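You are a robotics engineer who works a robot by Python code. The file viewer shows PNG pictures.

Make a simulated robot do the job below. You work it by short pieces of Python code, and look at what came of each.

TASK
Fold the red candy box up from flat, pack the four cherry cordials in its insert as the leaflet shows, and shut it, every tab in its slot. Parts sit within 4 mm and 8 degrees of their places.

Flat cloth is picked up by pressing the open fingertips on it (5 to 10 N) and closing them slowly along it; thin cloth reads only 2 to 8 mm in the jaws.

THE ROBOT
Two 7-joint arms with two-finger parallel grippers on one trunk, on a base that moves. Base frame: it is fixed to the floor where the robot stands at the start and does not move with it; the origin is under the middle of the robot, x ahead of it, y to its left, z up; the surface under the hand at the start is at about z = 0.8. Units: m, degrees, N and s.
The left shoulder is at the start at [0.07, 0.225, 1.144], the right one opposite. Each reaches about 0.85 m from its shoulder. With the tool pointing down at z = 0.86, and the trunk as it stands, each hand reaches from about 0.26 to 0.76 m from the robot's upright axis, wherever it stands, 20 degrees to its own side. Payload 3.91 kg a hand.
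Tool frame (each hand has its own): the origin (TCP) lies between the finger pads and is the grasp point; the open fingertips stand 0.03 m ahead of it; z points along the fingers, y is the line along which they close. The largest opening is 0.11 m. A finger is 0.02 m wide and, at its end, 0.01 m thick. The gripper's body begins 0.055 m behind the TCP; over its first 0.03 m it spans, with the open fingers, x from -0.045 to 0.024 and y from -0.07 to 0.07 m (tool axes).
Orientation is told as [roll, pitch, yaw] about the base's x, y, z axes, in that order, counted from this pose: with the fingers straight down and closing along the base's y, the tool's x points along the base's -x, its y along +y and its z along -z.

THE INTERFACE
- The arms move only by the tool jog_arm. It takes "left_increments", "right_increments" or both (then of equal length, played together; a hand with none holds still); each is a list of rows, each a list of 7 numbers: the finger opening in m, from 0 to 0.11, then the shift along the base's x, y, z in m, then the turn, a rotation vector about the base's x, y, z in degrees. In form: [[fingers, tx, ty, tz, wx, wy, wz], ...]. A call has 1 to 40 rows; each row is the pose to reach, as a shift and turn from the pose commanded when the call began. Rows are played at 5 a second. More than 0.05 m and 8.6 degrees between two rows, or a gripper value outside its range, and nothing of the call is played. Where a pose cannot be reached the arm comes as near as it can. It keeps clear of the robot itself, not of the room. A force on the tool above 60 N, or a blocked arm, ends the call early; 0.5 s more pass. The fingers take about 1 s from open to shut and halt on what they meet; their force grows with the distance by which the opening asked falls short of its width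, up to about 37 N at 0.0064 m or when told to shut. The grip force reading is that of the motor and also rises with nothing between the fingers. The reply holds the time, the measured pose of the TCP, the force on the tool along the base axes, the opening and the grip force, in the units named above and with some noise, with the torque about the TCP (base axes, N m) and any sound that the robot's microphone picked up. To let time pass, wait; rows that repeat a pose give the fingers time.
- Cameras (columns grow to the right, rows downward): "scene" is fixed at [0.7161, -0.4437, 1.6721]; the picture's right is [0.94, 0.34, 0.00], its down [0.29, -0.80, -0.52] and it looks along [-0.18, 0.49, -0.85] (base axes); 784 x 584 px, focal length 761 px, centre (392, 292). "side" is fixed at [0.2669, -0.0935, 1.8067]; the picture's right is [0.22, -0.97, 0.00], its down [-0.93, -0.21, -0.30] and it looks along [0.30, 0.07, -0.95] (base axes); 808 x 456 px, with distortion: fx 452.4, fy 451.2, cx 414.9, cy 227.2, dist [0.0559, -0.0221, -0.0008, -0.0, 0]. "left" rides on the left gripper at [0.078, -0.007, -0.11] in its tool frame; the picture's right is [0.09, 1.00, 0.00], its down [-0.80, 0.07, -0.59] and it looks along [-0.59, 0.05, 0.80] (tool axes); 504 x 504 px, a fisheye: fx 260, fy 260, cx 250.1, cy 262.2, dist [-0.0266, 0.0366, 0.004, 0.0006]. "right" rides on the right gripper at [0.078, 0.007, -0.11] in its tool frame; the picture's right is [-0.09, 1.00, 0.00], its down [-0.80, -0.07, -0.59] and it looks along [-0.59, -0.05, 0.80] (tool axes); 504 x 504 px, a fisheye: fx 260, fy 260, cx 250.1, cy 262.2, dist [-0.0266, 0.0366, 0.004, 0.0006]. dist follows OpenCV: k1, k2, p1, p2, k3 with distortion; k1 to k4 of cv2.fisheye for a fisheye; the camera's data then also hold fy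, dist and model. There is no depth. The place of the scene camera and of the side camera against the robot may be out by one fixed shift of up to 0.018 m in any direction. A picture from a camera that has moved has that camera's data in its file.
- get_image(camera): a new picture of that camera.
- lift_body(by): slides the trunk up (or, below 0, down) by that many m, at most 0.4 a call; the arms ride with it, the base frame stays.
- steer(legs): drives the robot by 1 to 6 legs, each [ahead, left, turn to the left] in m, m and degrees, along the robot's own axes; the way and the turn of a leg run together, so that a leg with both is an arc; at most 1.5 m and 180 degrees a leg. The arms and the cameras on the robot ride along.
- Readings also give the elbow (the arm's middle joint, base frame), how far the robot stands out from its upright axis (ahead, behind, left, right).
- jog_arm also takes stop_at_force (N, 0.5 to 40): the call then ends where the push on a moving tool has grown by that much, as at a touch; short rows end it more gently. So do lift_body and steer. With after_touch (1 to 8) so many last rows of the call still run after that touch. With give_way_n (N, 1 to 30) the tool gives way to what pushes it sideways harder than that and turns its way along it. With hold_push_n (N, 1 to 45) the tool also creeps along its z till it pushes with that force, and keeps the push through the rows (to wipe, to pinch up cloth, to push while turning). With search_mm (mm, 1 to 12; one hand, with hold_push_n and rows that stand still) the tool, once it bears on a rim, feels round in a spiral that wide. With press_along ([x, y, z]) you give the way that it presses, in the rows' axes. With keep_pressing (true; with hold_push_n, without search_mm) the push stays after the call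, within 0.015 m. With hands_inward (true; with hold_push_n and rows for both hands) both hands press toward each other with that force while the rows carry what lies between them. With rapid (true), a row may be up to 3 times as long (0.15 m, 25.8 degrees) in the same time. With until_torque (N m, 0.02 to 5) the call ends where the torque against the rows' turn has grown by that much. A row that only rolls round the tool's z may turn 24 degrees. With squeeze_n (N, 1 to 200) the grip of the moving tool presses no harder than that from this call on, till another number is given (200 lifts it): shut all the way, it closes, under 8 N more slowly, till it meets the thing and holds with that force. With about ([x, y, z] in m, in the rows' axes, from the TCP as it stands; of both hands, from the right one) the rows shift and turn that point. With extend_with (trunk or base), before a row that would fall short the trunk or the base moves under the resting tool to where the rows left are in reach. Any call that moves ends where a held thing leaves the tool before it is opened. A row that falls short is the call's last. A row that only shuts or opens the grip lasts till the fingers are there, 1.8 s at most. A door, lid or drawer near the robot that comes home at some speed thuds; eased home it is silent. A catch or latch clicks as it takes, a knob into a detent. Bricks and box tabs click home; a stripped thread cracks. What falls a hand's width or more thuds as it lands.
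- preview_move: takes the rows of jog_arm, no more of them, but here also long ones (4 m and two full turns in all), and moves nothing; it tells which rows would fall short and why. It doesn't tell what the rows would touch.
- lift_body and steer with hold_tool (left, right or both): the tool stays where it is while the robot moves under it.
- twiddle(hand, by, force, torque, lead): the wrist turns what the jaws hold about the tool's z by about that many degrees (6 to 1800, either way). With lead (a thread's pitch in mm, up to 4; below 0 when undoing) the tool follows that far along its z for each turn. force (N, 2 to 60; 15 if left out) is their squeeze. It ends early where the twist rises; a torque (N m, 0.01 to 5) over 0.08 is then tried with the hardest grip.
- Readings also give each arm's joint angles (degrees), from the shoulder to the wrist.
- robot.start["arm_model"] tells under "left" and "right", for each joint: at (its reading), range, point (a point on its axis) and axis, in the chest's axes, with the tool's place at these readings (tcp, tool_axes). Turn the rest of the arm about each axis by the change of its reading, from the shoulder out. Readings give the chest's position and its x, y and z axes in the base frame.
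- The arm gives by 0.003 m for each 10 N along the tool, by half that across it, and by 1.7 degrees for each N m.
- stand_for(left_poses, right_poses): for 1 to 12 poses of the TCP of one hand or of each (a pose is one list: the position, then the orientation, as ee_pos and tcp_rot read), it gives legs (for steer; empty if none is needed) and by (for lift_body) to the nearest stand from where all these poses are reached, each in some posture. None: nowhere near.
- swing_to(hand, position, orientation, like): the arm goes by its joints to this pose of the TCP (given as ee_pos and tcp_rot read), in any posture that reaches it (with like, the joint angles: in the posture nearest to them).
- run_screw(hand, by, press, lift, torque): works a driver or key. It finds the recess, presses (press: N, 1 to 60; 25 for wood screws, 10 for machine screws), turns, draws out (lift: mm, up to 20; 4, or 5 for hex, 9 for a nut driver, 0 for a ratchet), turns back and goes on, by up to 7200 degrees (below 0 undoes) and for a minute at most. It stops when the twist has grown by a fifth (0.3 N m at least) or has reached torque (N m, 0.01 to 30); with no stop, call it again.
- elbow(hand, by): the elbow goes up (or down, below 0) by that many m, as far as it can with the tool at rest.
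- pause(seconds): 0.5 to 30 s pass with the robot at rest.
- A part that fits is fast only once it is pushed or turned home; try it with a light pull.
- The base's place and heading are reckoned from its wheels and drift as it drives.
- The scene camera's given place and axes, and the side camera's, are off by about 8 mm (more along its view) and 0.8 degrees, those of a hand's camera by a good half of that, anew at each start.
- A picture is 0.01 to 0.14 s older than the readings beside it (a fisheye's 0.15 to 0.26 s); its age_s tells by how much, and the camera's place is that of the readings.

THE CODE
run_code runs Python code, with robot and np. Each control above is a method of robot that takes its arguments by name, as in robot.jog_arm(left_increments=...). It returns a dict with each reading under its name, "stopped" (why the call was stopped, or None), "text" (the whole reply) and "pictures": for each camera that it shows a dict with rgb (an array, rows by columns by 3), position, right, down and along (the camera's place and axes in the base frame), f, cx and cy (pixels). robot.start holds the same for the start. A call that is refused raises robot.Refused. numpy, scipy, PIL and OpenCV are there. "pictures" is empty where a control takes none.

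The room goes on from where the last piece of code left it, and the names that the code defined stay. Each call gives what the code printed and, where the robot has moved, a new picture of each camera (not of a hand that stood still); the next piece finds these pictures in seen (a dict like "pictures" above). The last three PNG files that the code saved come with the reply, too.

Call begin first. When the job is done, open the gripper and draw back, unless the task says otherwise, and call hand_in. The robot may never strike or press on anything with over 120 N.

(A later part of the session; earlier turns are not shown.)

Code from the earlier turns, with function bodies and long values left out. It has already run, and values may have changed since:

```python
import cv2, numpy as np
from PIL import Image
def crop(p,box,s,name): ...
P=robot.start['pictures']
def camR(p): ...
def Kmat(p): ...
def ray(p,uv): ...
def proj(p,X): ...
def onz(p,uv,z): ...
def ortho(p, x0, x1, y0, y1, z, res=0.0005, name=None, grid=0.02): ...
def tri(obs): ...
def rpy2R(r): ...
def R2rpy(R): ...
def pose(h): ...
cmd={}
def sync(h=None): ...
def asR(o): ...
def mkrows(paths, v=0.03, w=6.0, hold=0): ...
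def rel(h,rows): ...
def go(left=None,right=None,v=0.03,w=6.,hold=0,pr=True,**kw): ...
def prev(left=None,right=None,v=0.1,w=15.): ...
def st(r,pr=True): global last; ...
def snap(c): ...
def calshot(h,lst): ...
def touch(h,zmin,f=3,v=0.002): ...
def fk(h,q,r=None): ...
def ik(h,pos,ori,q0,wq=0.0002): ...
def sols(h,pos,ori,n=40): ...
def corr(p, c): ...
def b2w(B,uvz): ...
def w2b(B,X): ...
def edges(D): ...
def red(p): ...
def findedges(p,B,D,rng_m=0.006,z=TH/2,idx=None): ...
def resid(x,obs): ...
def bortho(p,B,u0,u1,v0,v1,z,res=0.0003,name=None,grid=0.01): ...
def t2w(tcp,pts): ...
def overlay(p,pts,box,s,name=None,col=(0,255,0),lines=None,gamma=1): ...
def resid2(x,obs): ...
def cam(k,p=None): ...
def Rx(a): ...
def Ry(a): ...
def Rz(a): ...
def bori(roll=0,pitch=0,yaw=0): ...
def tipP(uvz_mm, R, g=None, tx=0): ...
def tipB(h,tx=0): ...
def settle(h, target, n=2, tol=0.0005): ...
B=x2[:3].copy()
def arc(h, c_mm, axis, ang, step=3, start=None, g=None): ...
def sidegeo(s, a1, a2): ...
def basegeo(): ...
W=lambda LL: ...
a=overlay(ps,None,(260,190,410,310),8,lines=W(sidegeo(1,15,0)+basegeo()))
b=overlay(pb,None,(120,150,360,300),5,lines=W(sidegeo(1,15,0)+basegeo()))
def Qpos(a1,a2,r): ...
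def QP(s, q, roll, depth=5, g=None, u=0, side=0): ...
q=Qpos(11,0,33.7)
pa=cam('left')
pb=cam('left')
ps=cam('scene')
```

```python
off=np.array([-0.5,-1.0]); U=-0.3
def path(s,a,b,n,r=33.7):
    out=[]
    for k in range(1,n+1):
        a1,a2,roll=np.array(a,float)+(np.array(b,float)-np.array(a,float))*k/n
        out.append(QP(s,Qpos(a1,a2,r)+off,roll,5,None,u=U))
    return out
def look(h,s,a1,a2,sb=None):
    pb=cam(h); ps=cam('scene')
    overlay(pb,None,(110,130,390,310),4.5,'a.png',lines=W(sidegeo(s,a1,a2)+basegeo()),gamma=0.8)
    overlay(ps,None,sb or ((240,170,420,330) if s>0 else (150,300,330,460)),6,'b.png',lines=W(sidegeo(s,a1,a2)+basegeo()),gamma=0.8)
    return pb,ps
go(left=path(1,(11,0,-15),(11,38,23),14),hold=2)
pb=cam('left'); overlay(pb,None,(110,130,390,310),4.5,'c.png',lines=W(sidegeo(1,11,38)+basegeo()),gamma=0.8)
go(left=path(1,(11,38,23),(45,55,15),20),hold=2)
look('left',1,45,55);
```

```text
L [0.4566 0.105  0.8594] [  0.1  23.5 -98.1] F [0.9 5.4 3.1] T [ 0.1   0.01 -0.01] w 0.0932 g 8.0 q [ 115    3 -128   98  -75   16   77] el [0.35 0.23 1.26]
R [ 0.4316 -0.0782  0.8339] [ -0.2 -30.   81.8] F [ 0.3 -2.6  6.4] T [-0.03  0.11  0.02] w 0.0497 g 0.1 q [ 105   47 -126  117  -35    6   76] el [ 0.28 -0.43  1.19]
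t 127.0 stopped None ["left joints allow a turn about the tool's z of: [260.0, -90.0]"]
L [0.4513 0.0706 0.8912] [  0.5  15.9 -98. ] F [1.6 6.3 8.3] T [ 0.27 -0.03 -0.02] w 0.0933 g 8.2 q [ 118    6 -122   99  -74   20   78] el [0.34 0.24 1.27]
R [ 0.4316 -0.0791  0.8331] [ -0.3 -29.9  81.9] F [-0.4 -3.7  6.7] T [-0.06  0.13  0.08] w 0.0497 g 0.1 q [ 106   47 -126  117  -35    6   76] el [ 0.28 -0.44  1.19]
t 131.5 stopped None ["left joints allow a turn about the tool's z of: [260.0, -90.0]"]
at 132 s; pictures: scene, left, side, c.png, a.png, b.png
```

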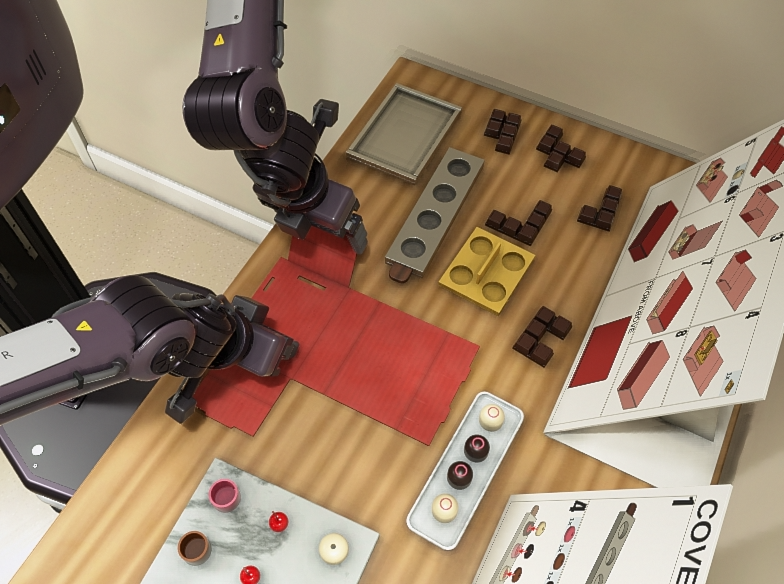

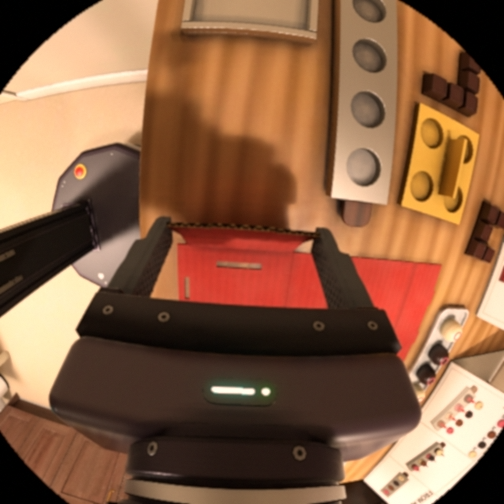

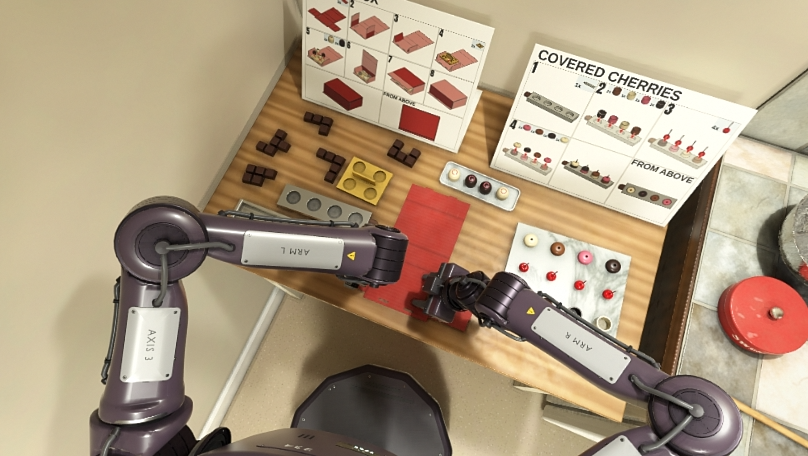

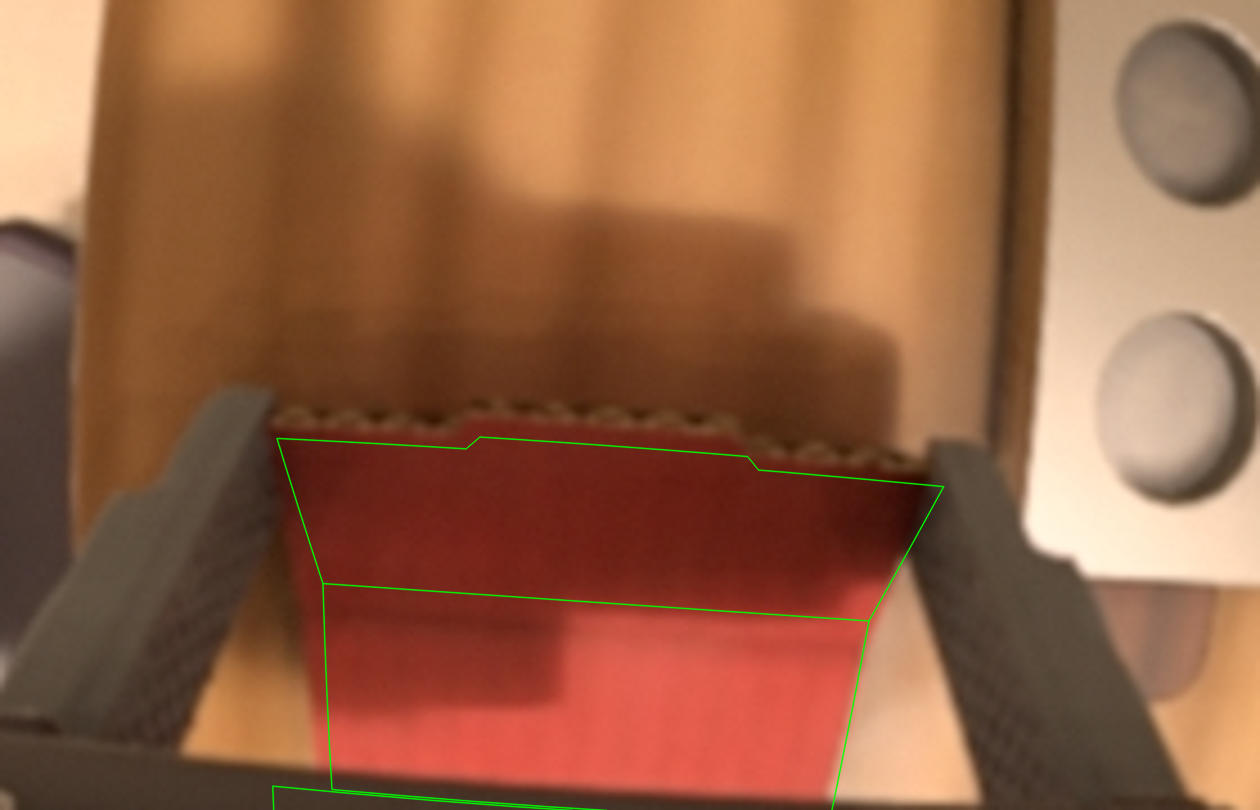

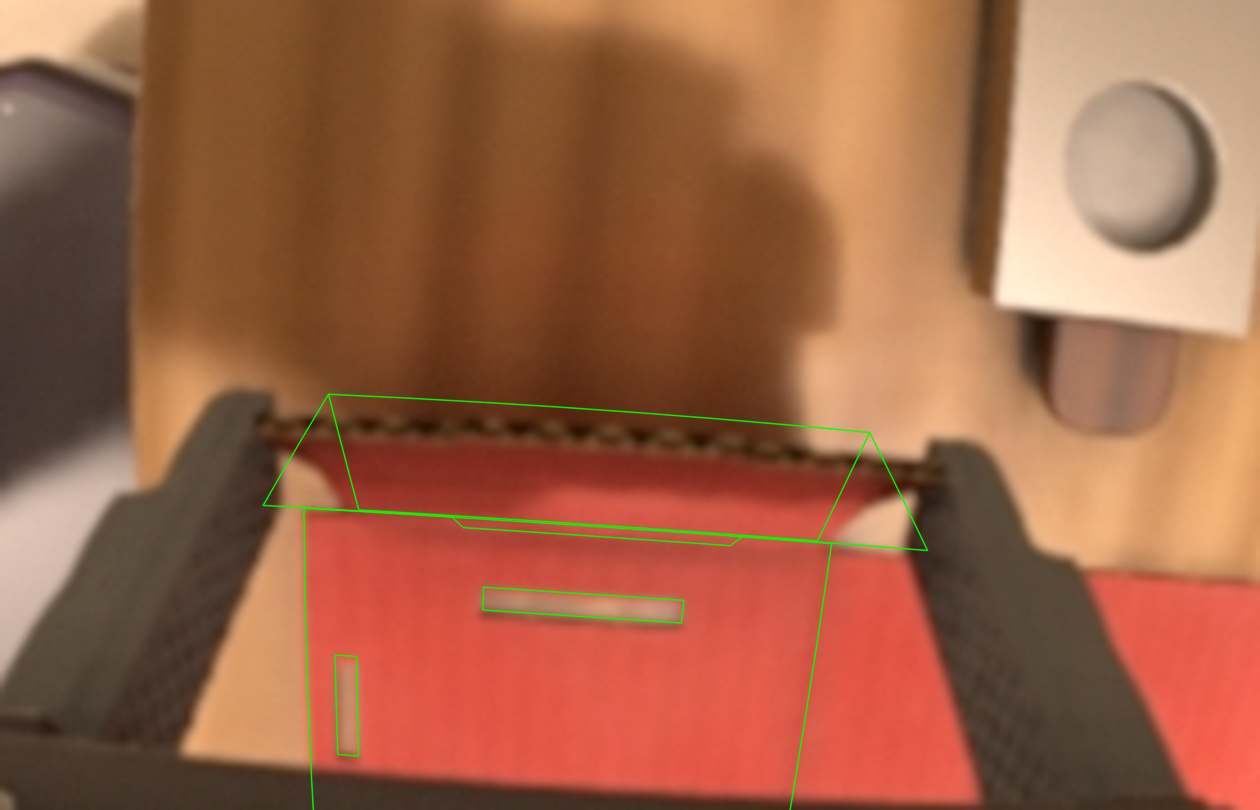

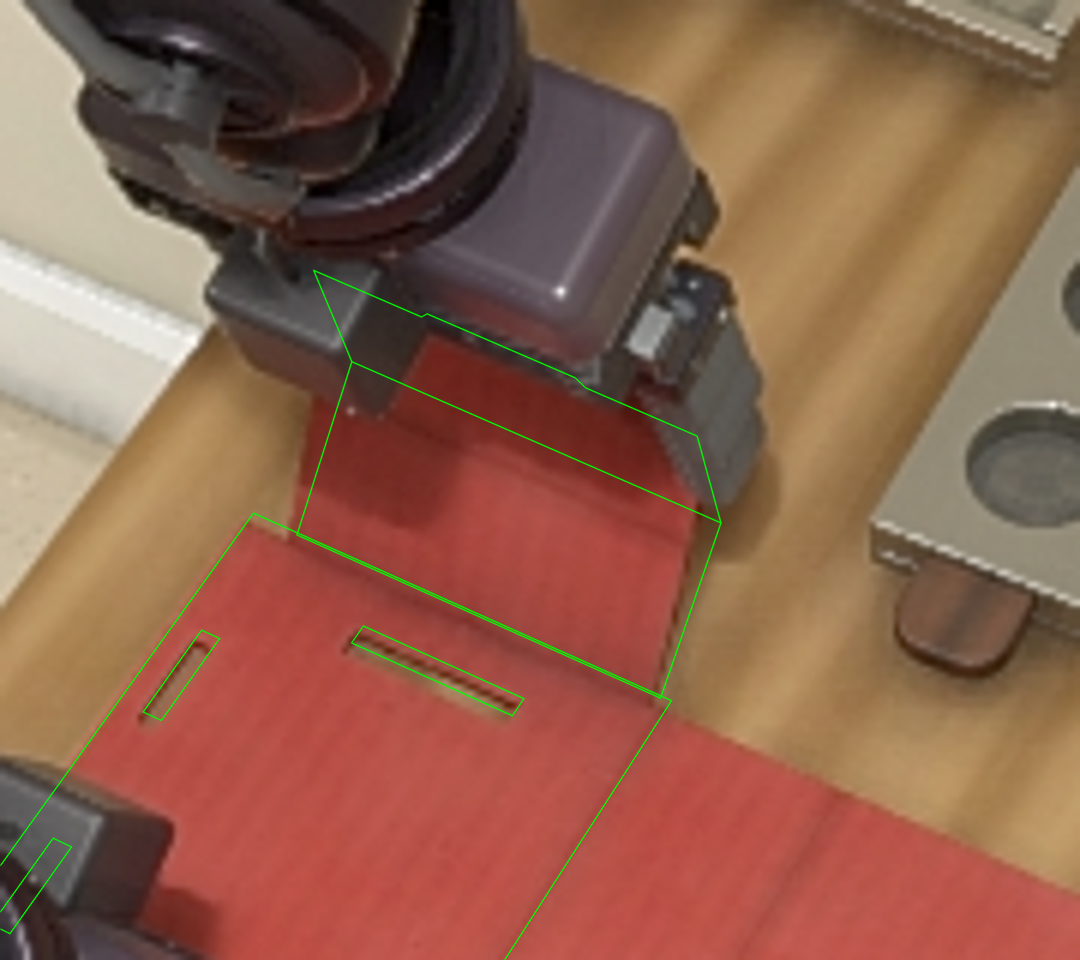

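```python
def onplane(p,uv,axis,val):
    # intersection with a box-frame plane (axis 0:u 1:v 2:z), mm
    o=w2b(B,p['position'])[0]; d=ray(p,uv)@Rz(B[2]); t=(val/1000.-o[axis])/d[:,axis]
    return np.round((o+d*t[:,None])*1000,1)
def px(pts,box,s): return (np.array(pts,float)+0.5)/s-0.5+np.array(box[:2])
ps=cam('scene')
print(onplane(ps,px([(690,543),(655,703)],(240,170),6),0,45.7),onplane(ps,px([(288,540),(310,400)],(240,170),6),0,-47.7))
def shift(h,d_mm): return (cmd[h][0]+Rz(B[2])@np.array(d_mm)/1000.,None,None)
go(left=[shift('left',(0,1.5,3))],v=0.001,hold=2)
print(tipB('left'))
look('left',1,62,0);
```

```text
[[45.7 92.3 37.2]
 [45.7 73.3 -0.9]] [[-47.7  71.9   0.9]
 [-47.7  88.4  34.3]]
L [0.4514 0.0704 0.8914] [  0.3  15.5 -98.1] F [-0.2  3.2  1. ] T [ 0.06 -0.11  0.02] w 0.0932 g 7.3 q [ 118    7 -122   99  -74   19   77] el [0.34 0.24 1.27]
R [ 0.4316 -0.0792  0.8331] [ -0.3 -30.1  81.9] F [-0.9 -3.   5.9] T [-0.09  0.1   0.05] w 0.0497 g 0.0 q [ 106   47 -126  117  -35    6   76] el [ 0.28 -0.43  1.19]
t 132.8 stopped None ["left joints allow a turn about the tool's z of: [260.0, -90.0]"]
[ -0.8 101.3  62.2]
at 133 s; pictures: scene, side, a.png, b.png
```

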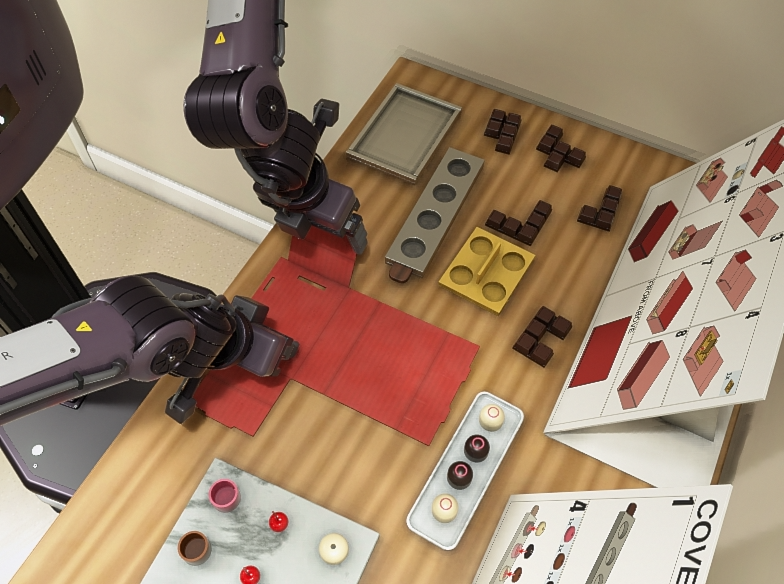

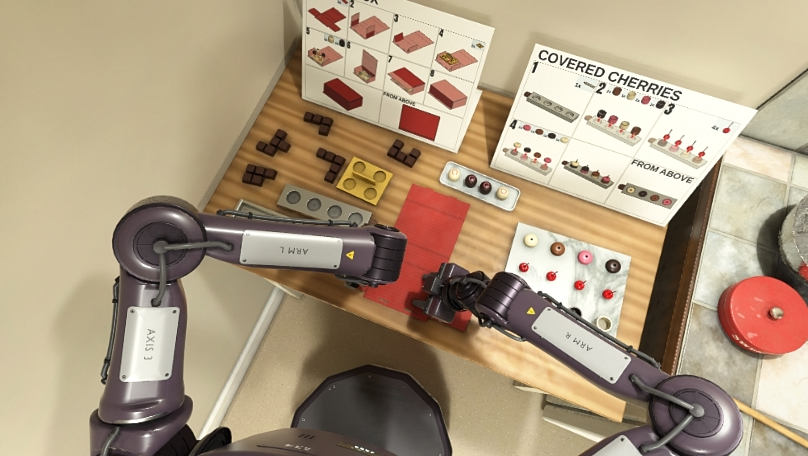

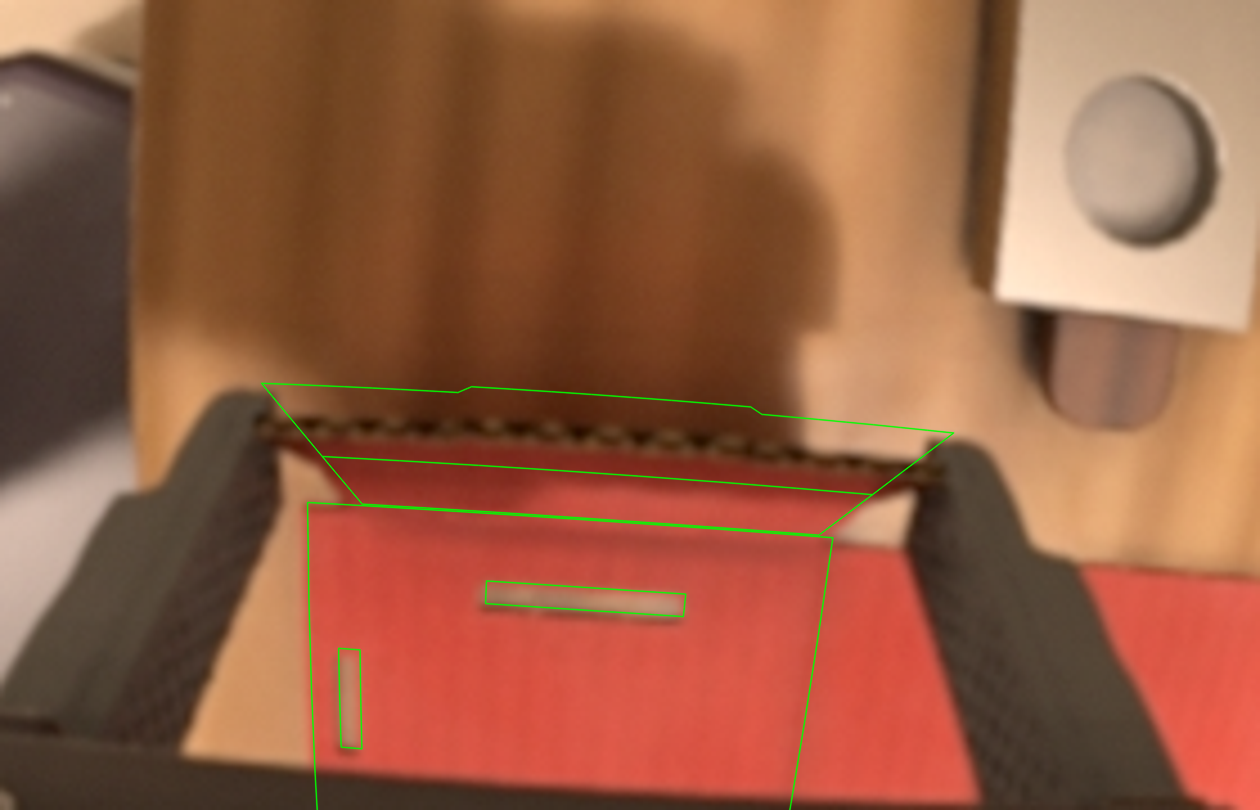

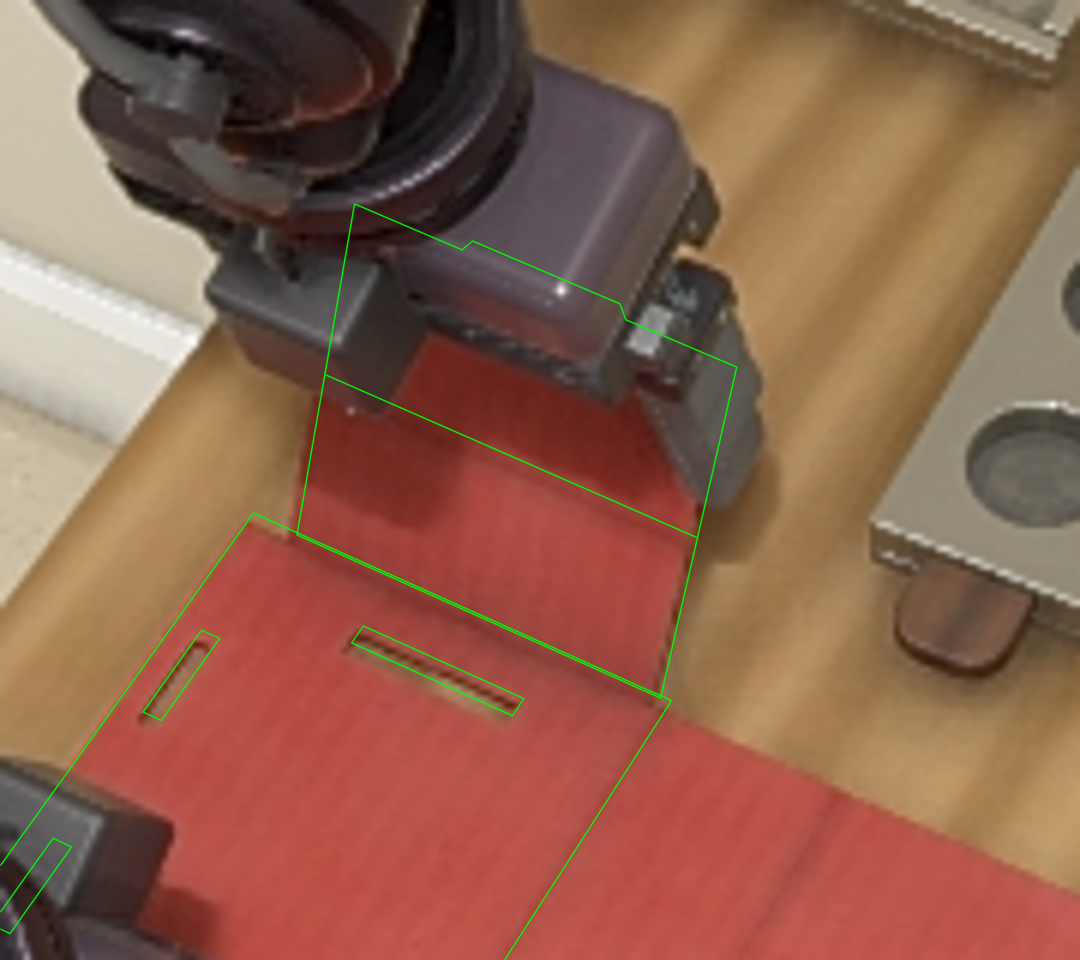

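```python
go(left=[shift('left',(0,1.2,0.5))],v=0.001,hold=1,pr=False)
go(left=[(None,None,0.108)],hold=5,pr=False)
go(left=[tipP((0,105,110),bori(5,0,-90),0.108),tipP((0,100,115),bori(0,0,-180),0.11)],hold=2)
look('left',1,40,0);
```

```text
L [0.4527 0.0782 0.9458] [  0.1   0.3 171.5] F [-0.  -0.3  0.2] T [-0.02 -0.01  0.02] w 0.1084 g 0.1 q [ 131   19 -128  108  -57   30  -13] el [0.29 0.31 1.33]
R [ 0.4323 -0.0767  0.8336] [ -0.4 -30.2  81.8] F [-0.3 -0.9  5.8] T [-0.03  0.1   0.  ] w 0.0497 g 0.0 q [ 105   47 -126  117  -35    6   76] el [ 0.28 -0.43  1.19]
t 139.4 stopped None ["left joints allow a turn about the tool's z of: [170.0, -190.0]"]
at 139 s; pictures: scene, left, side, a.png, b.png
```

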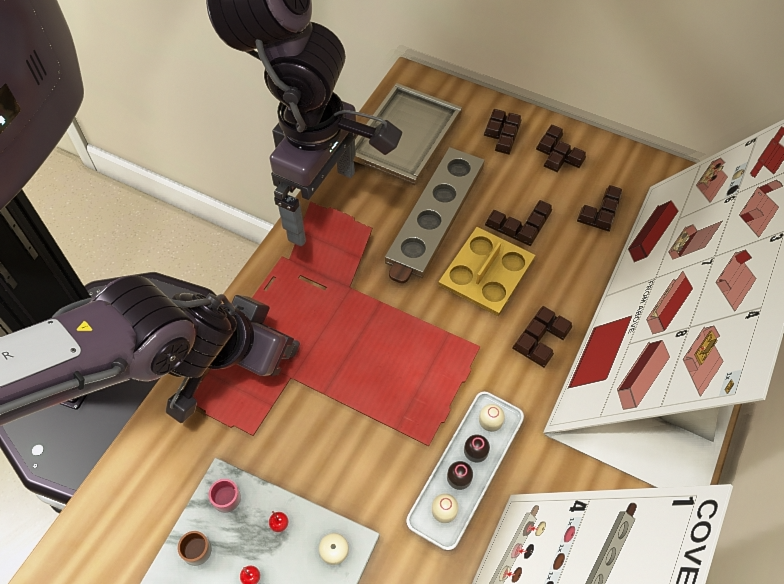

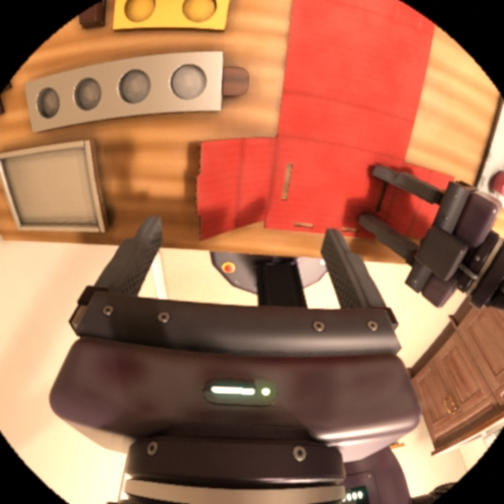

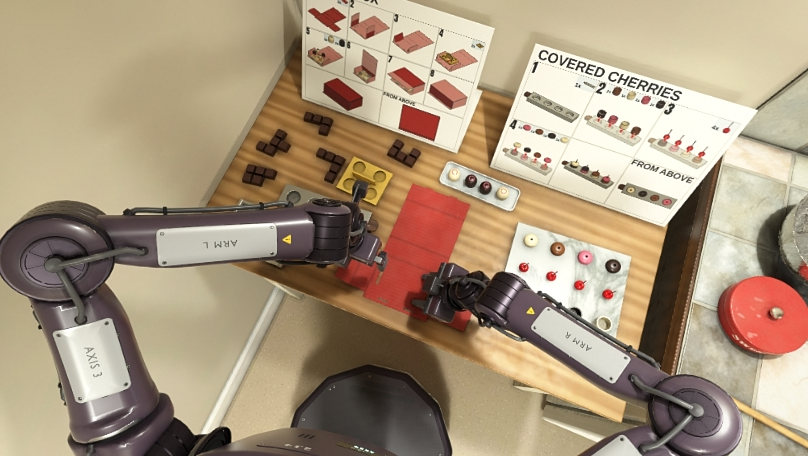

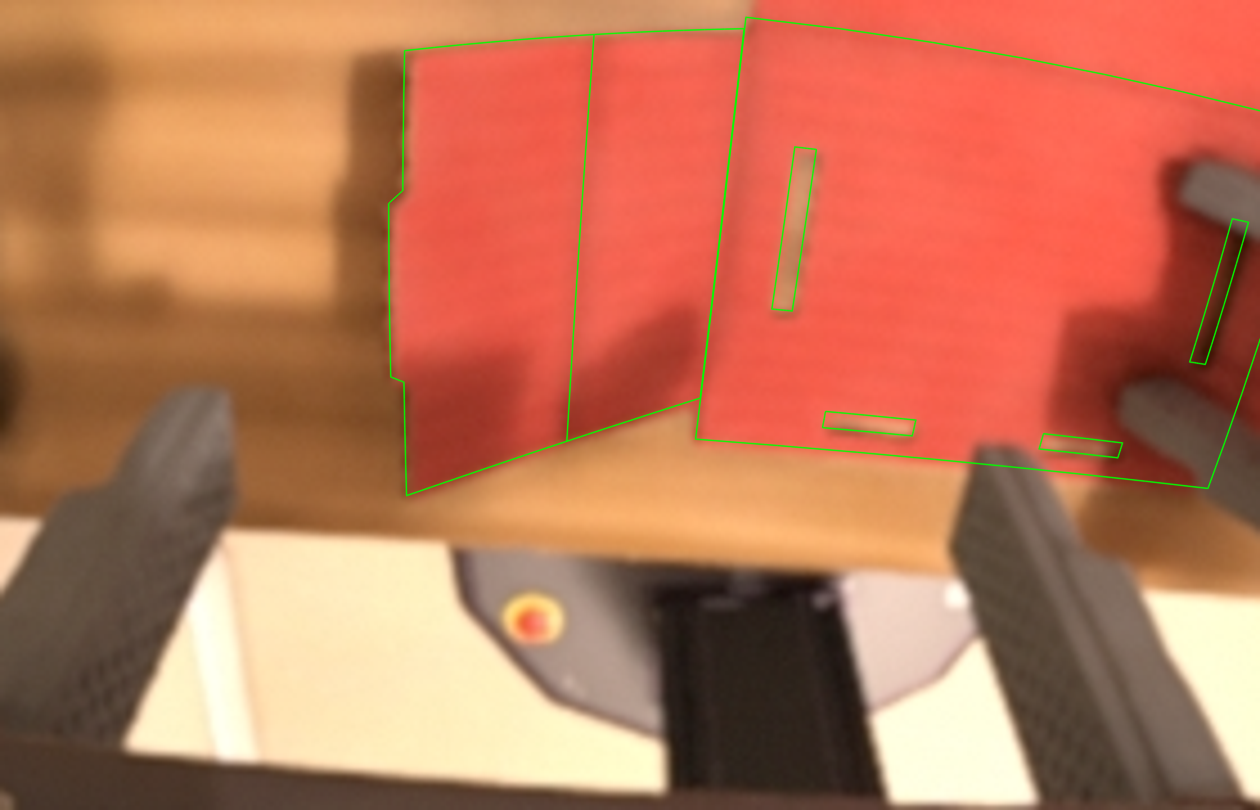

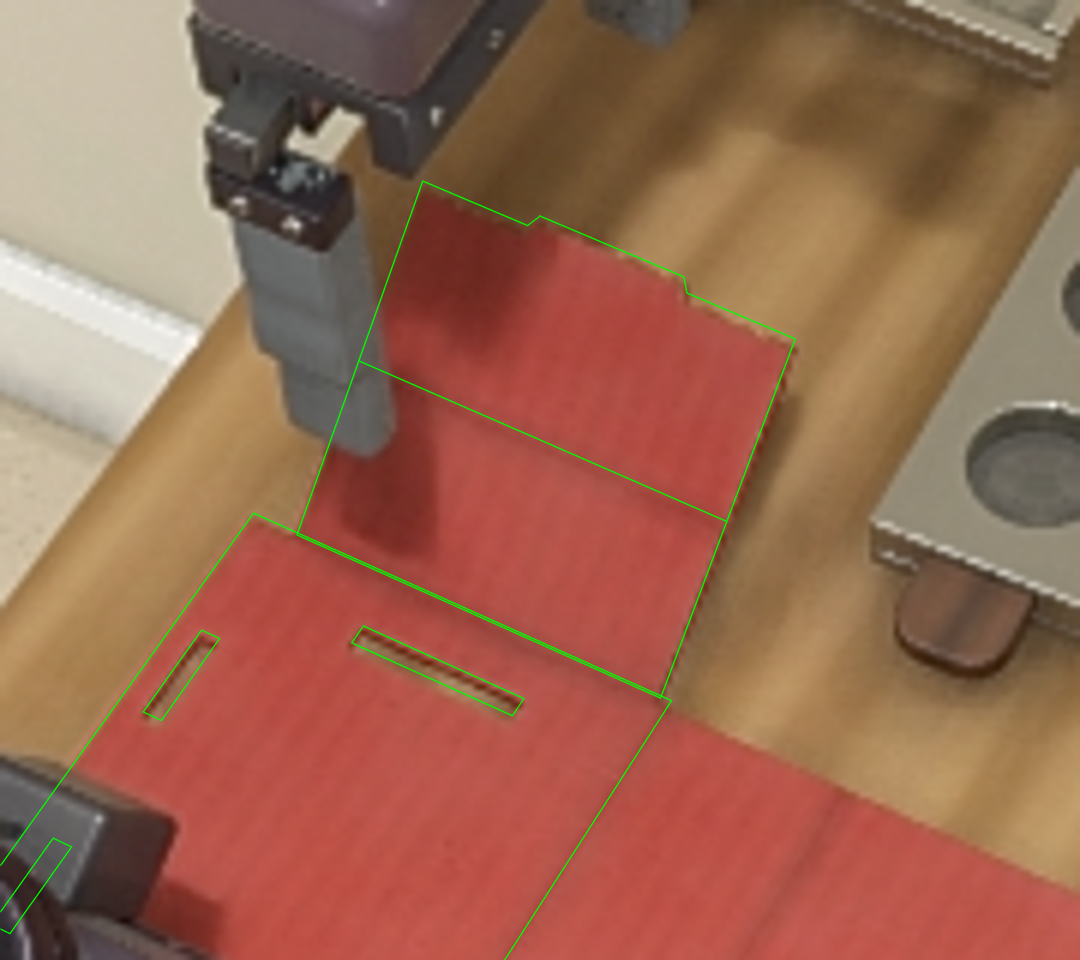

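```python
off=np.array([-0.5,-0.5]); U=-0.3
q=Qpos(40,0,34)+off
go(left=[tipP((0,120,105),bori(0,0,-90),0.108),QP(1,q+[0,20],0,5,0.104,u=U)],hold=0,pr=False)
go(left=[QP(1,q,0,5,0.104,u=U)],v=0.005,hold=2); print(tipB('left'),q)
go(left=[(None,None,0.085)],hold=7,squeeze_n=7)
pb=cam('left'); overlay(pb,None,(110,130,390,310),4.5,'c.png',lines=W(sidegeo(1,40,0)+basegeo()),gamma=0.8)
go(left=path(1,(40,0,0),(70,3,8),15,34),hold=2)
look('left',1,66,11);
```

```text
L [0.4573 0.1091 0.8758] [  0.1  -0.1 -98.1] F [-0.3  0.1 -0.2] T [ 0.04 -0.01  0.03] w 0.1044 g 0.0 q [ 116   26 -123  107  -63   16   69] el [0.32 0.34 1.25]
R [ 0.4323 -0.0766  0.8337] [ -0.4 -30.1  81.8] F [-0.7 -1.3  6.2] T [0.02 0.1  0.01] w 0.0497 g 0.1 q [ 106   47 -126  117  -35    6   76] el [ 0.28 -0.43  1.19]
t 145.4 stopped None ["left joints allow a turn about the tool's z of: [250.0, -110.0]"]
[ -0.7 132.3  45.5] [131.7194  49.3519]
L [0.4572 0.1097 0.8755] [  0.    0.2 -98.2] F [0.7 0.2 0.5] T [-0.02 -0.12  0.04] w 0.0931 g 7.4 q [ 116   26 -123  107  -64   16   69] el [0.32 0.34 1.25]
R [ 0.4322 -0.0764  0.8336] [ -0.2 -30.2  81.9] F [-0.4 -1.2  6.3] T [0.05 0.09 0.11] w 0.0497 g 0.0 q [ 106   47 -126  117  -35    6   76] el [ 0.28 -0.43  1.19]
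t 148.2 stopped None ["left joints allow a turn about the tool's z of: [250.0, -110.0]"]
L [0.4532 0.0704 0.899 ] [  0.1   8.4 -98.3] F [0.2 2.4 0.9] T [ 0.15  0.13 -0.02] w 0.0932 g 7.2 q [ 118   14 -120  102  -70   20   76] el [0.34 0.28 1.28]
R [ 0.4323 -0.0765  0.8336] [ -0.3 -30.1  81.8] F [-0.2 -1.3  6.5] T [ 0.03  0.09 -0.06] w 0.0497 g 0.0 q [ 105   47 -126  117  -35    6   76] el [ 0.28 -0.43  1.19]
t 151.7 stopped None ["left joints allow a turn about the tool's z of: [260.0, -100.0]"]
at 152 s; pictures: scene, left, side, c.png, a.png, b.png
```

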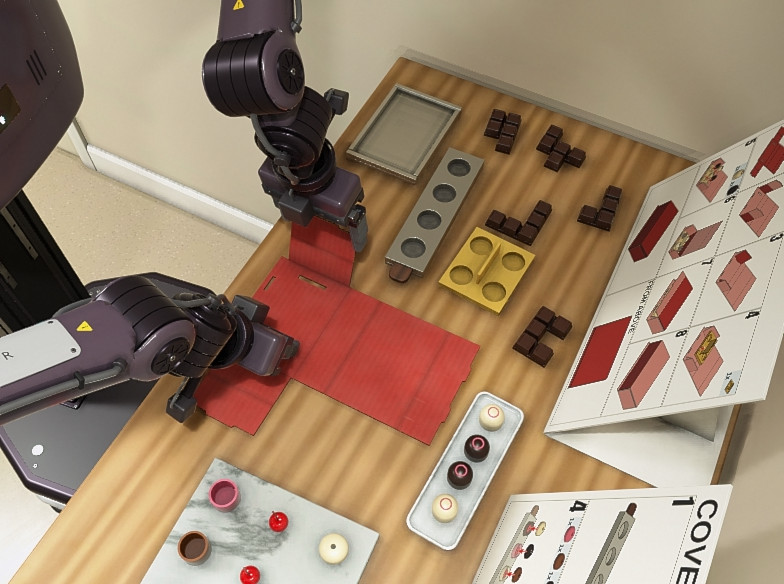

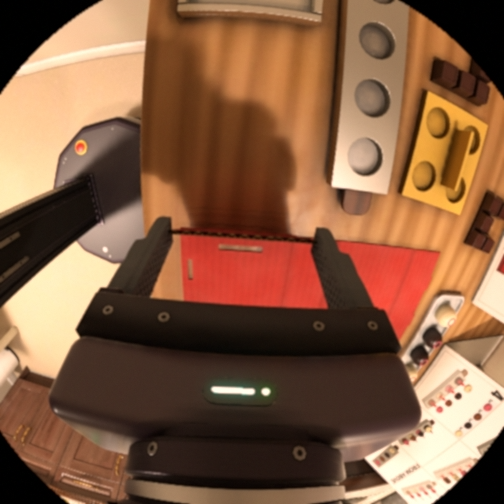

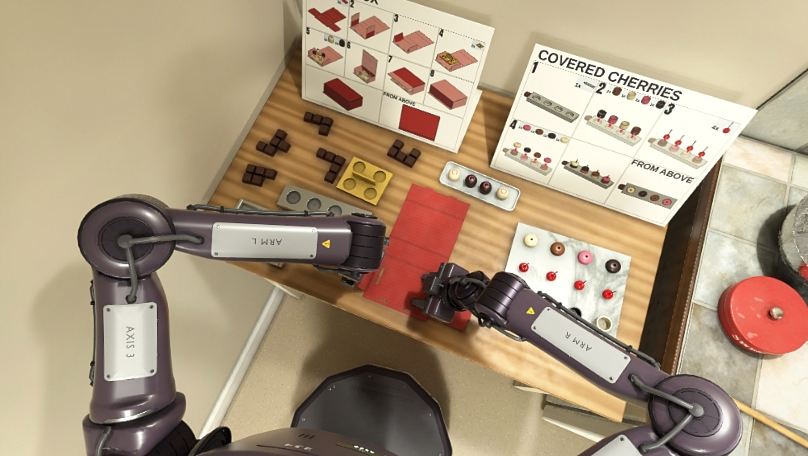

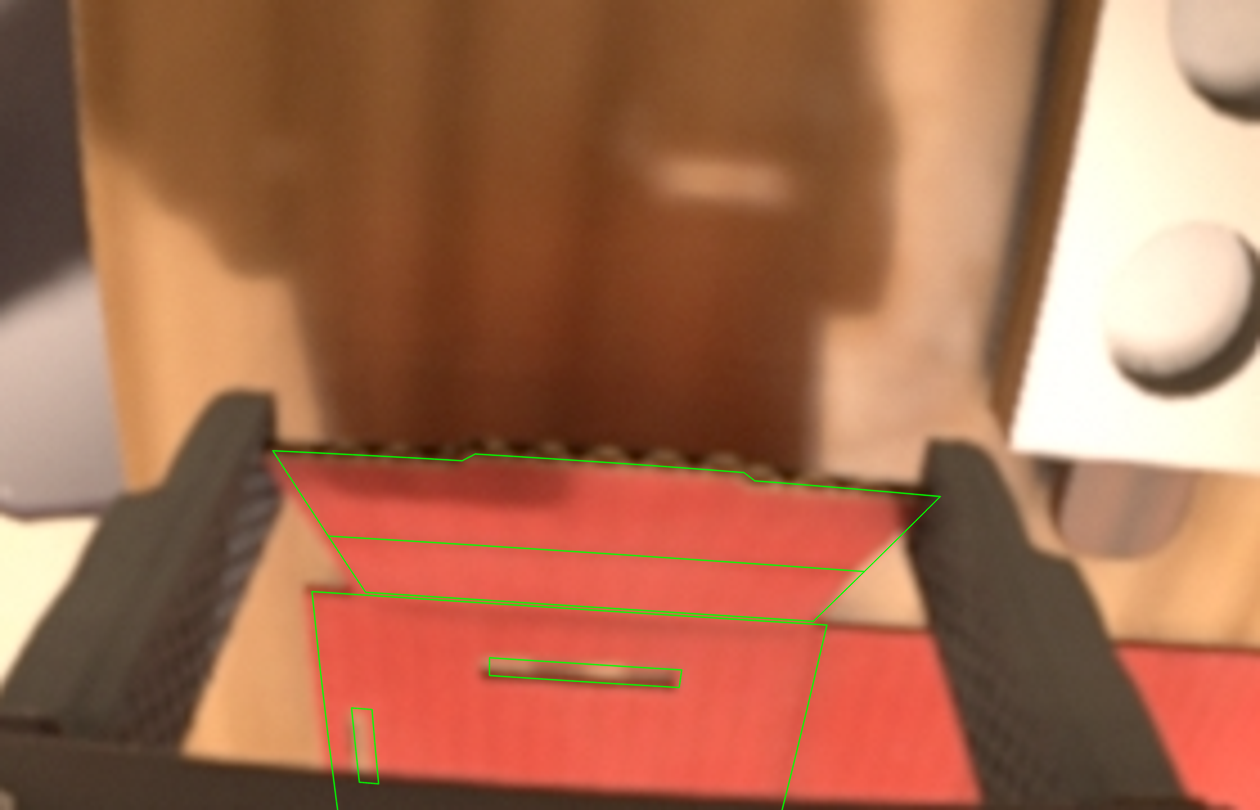

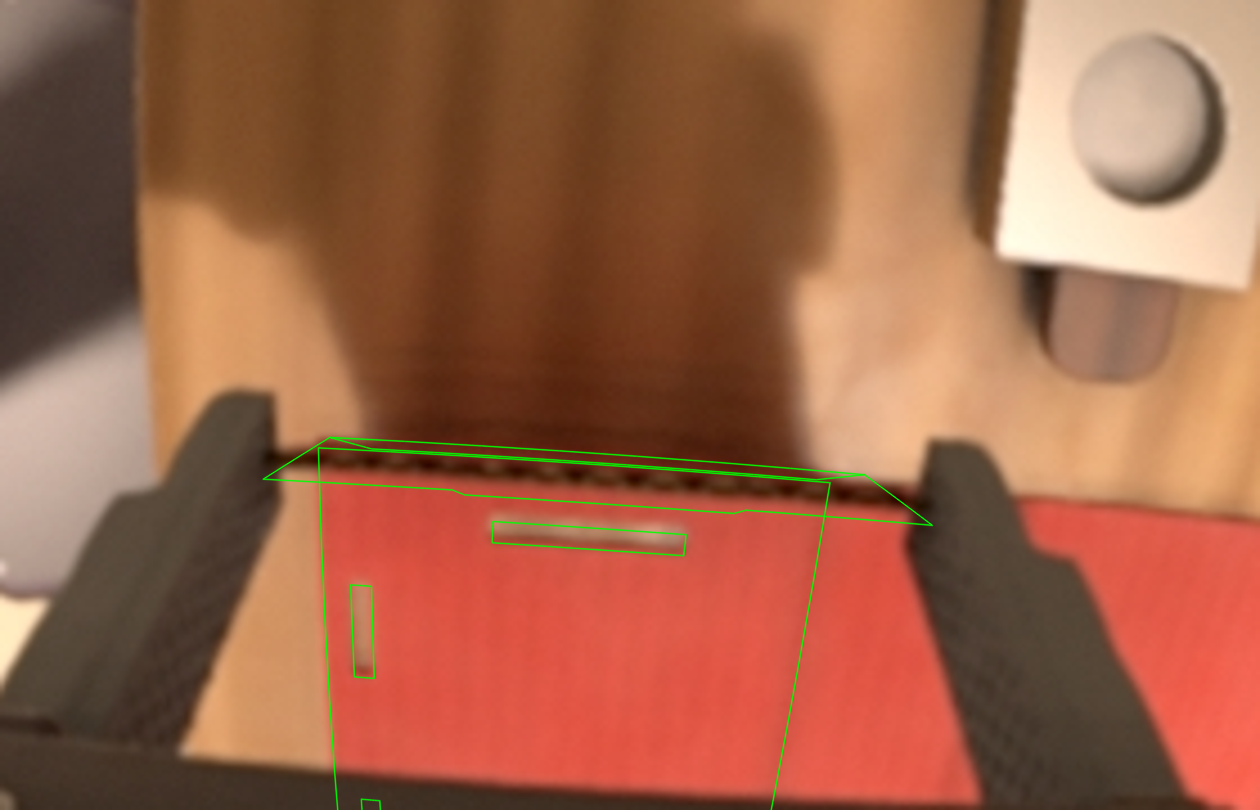

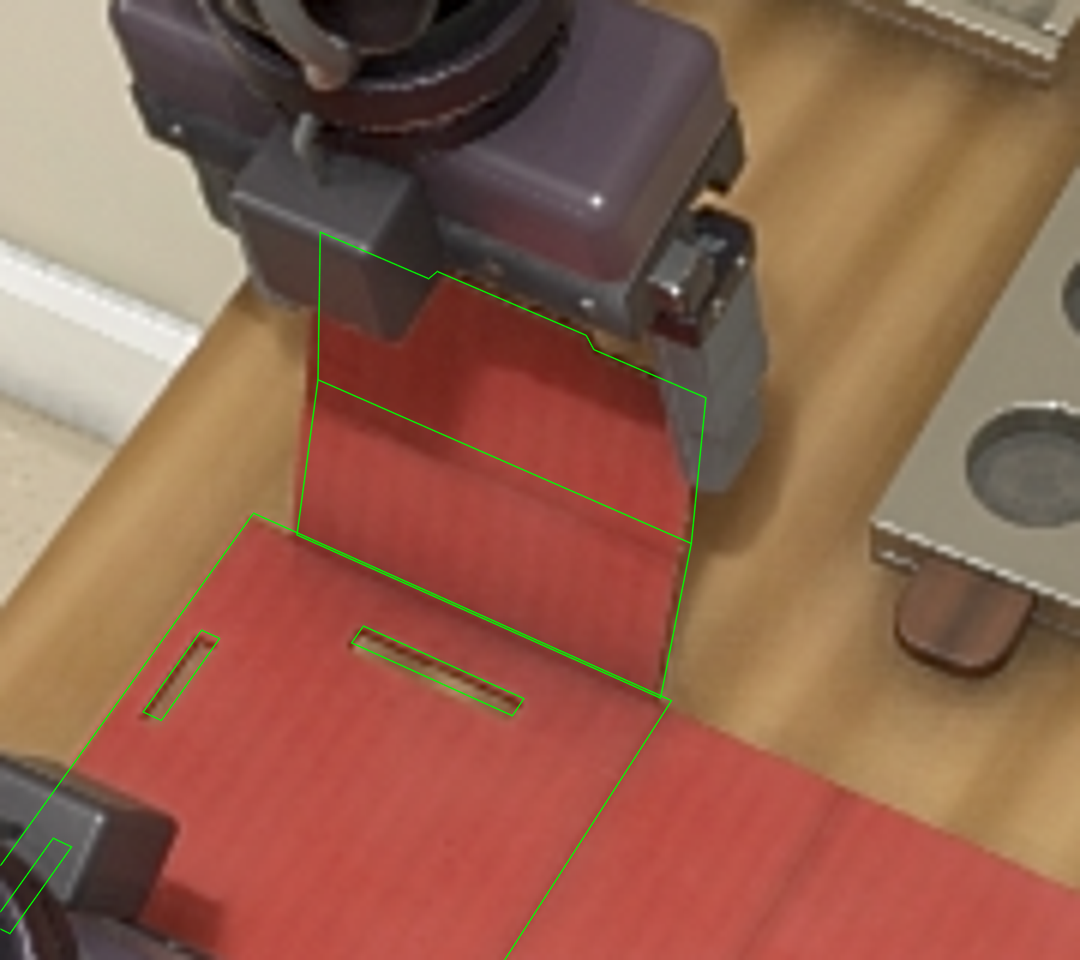

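```python
prev(left=path(1,(70,3,8),(35,61,31),5,34))
go(left=[(None,None,0.08)],hold=4,squeeze_n=20)
go(left=path(1,(70,3,8),(55,28,18),12,34),hold=2)
pb=cam('left'); overlay(pb,None,(110,130,390,310),4.5,'c.png',lines=W(sidegeo(1,55,28)+basegeo()),gamma=0.8)
look('left',1,55,28);
```

```text
every row is in reach
L [0.4532 0.0702 0.899 ] [  0.1   8.3 -98.3] F [0.7 2.8 1.6] T [ 0.15  0.06 -0.02] w 0.0928 g 16.9 q [ 118   14 -120  102  -70   20   76] el [0.33 0.28 1.27]
R [ 0.4323 -0.0766  0.8337] [ -0.3 -30.1  81.8] F [-0.3 -0.9  6.4] T [ 0.02  0.07 -0.04] w 0.0497 g 0.1 q [ 105   47 -126  117  -35    6   76] el [ 0.28 -0.43  1.19]
t 153.3 stopped None ["left joints allow a turn about the tool's z of: [260.0, -100.0]"]
L [0.4526 0.0693 0.8945] [  0.1  18.  -98.3] F [0.4 0.  3.9] T [-0.12 -0.04 -0.04] w 0.0928 g 17.1 q [ 121    3 -125   99  -72   23   78] el [0.33 0.22 1.29]
R [ 0.4324 -0.0765  0.8336] [ -0.4 -30.3  81.8] F [0.3 0.2 5.7] T [ 0.06  0.13 -0.06] w 0.0497 g 0.0 q [ 105   47 -125  117  -34    6   76] el [ 0.28 -0.43  1.19]
t 156.2 stopped None ["left joints allow a turn about the tool's z of: [260.0, -90.0]"]
at 156 s; pictures: scene, left, side, c.png, a.png, b.png
```

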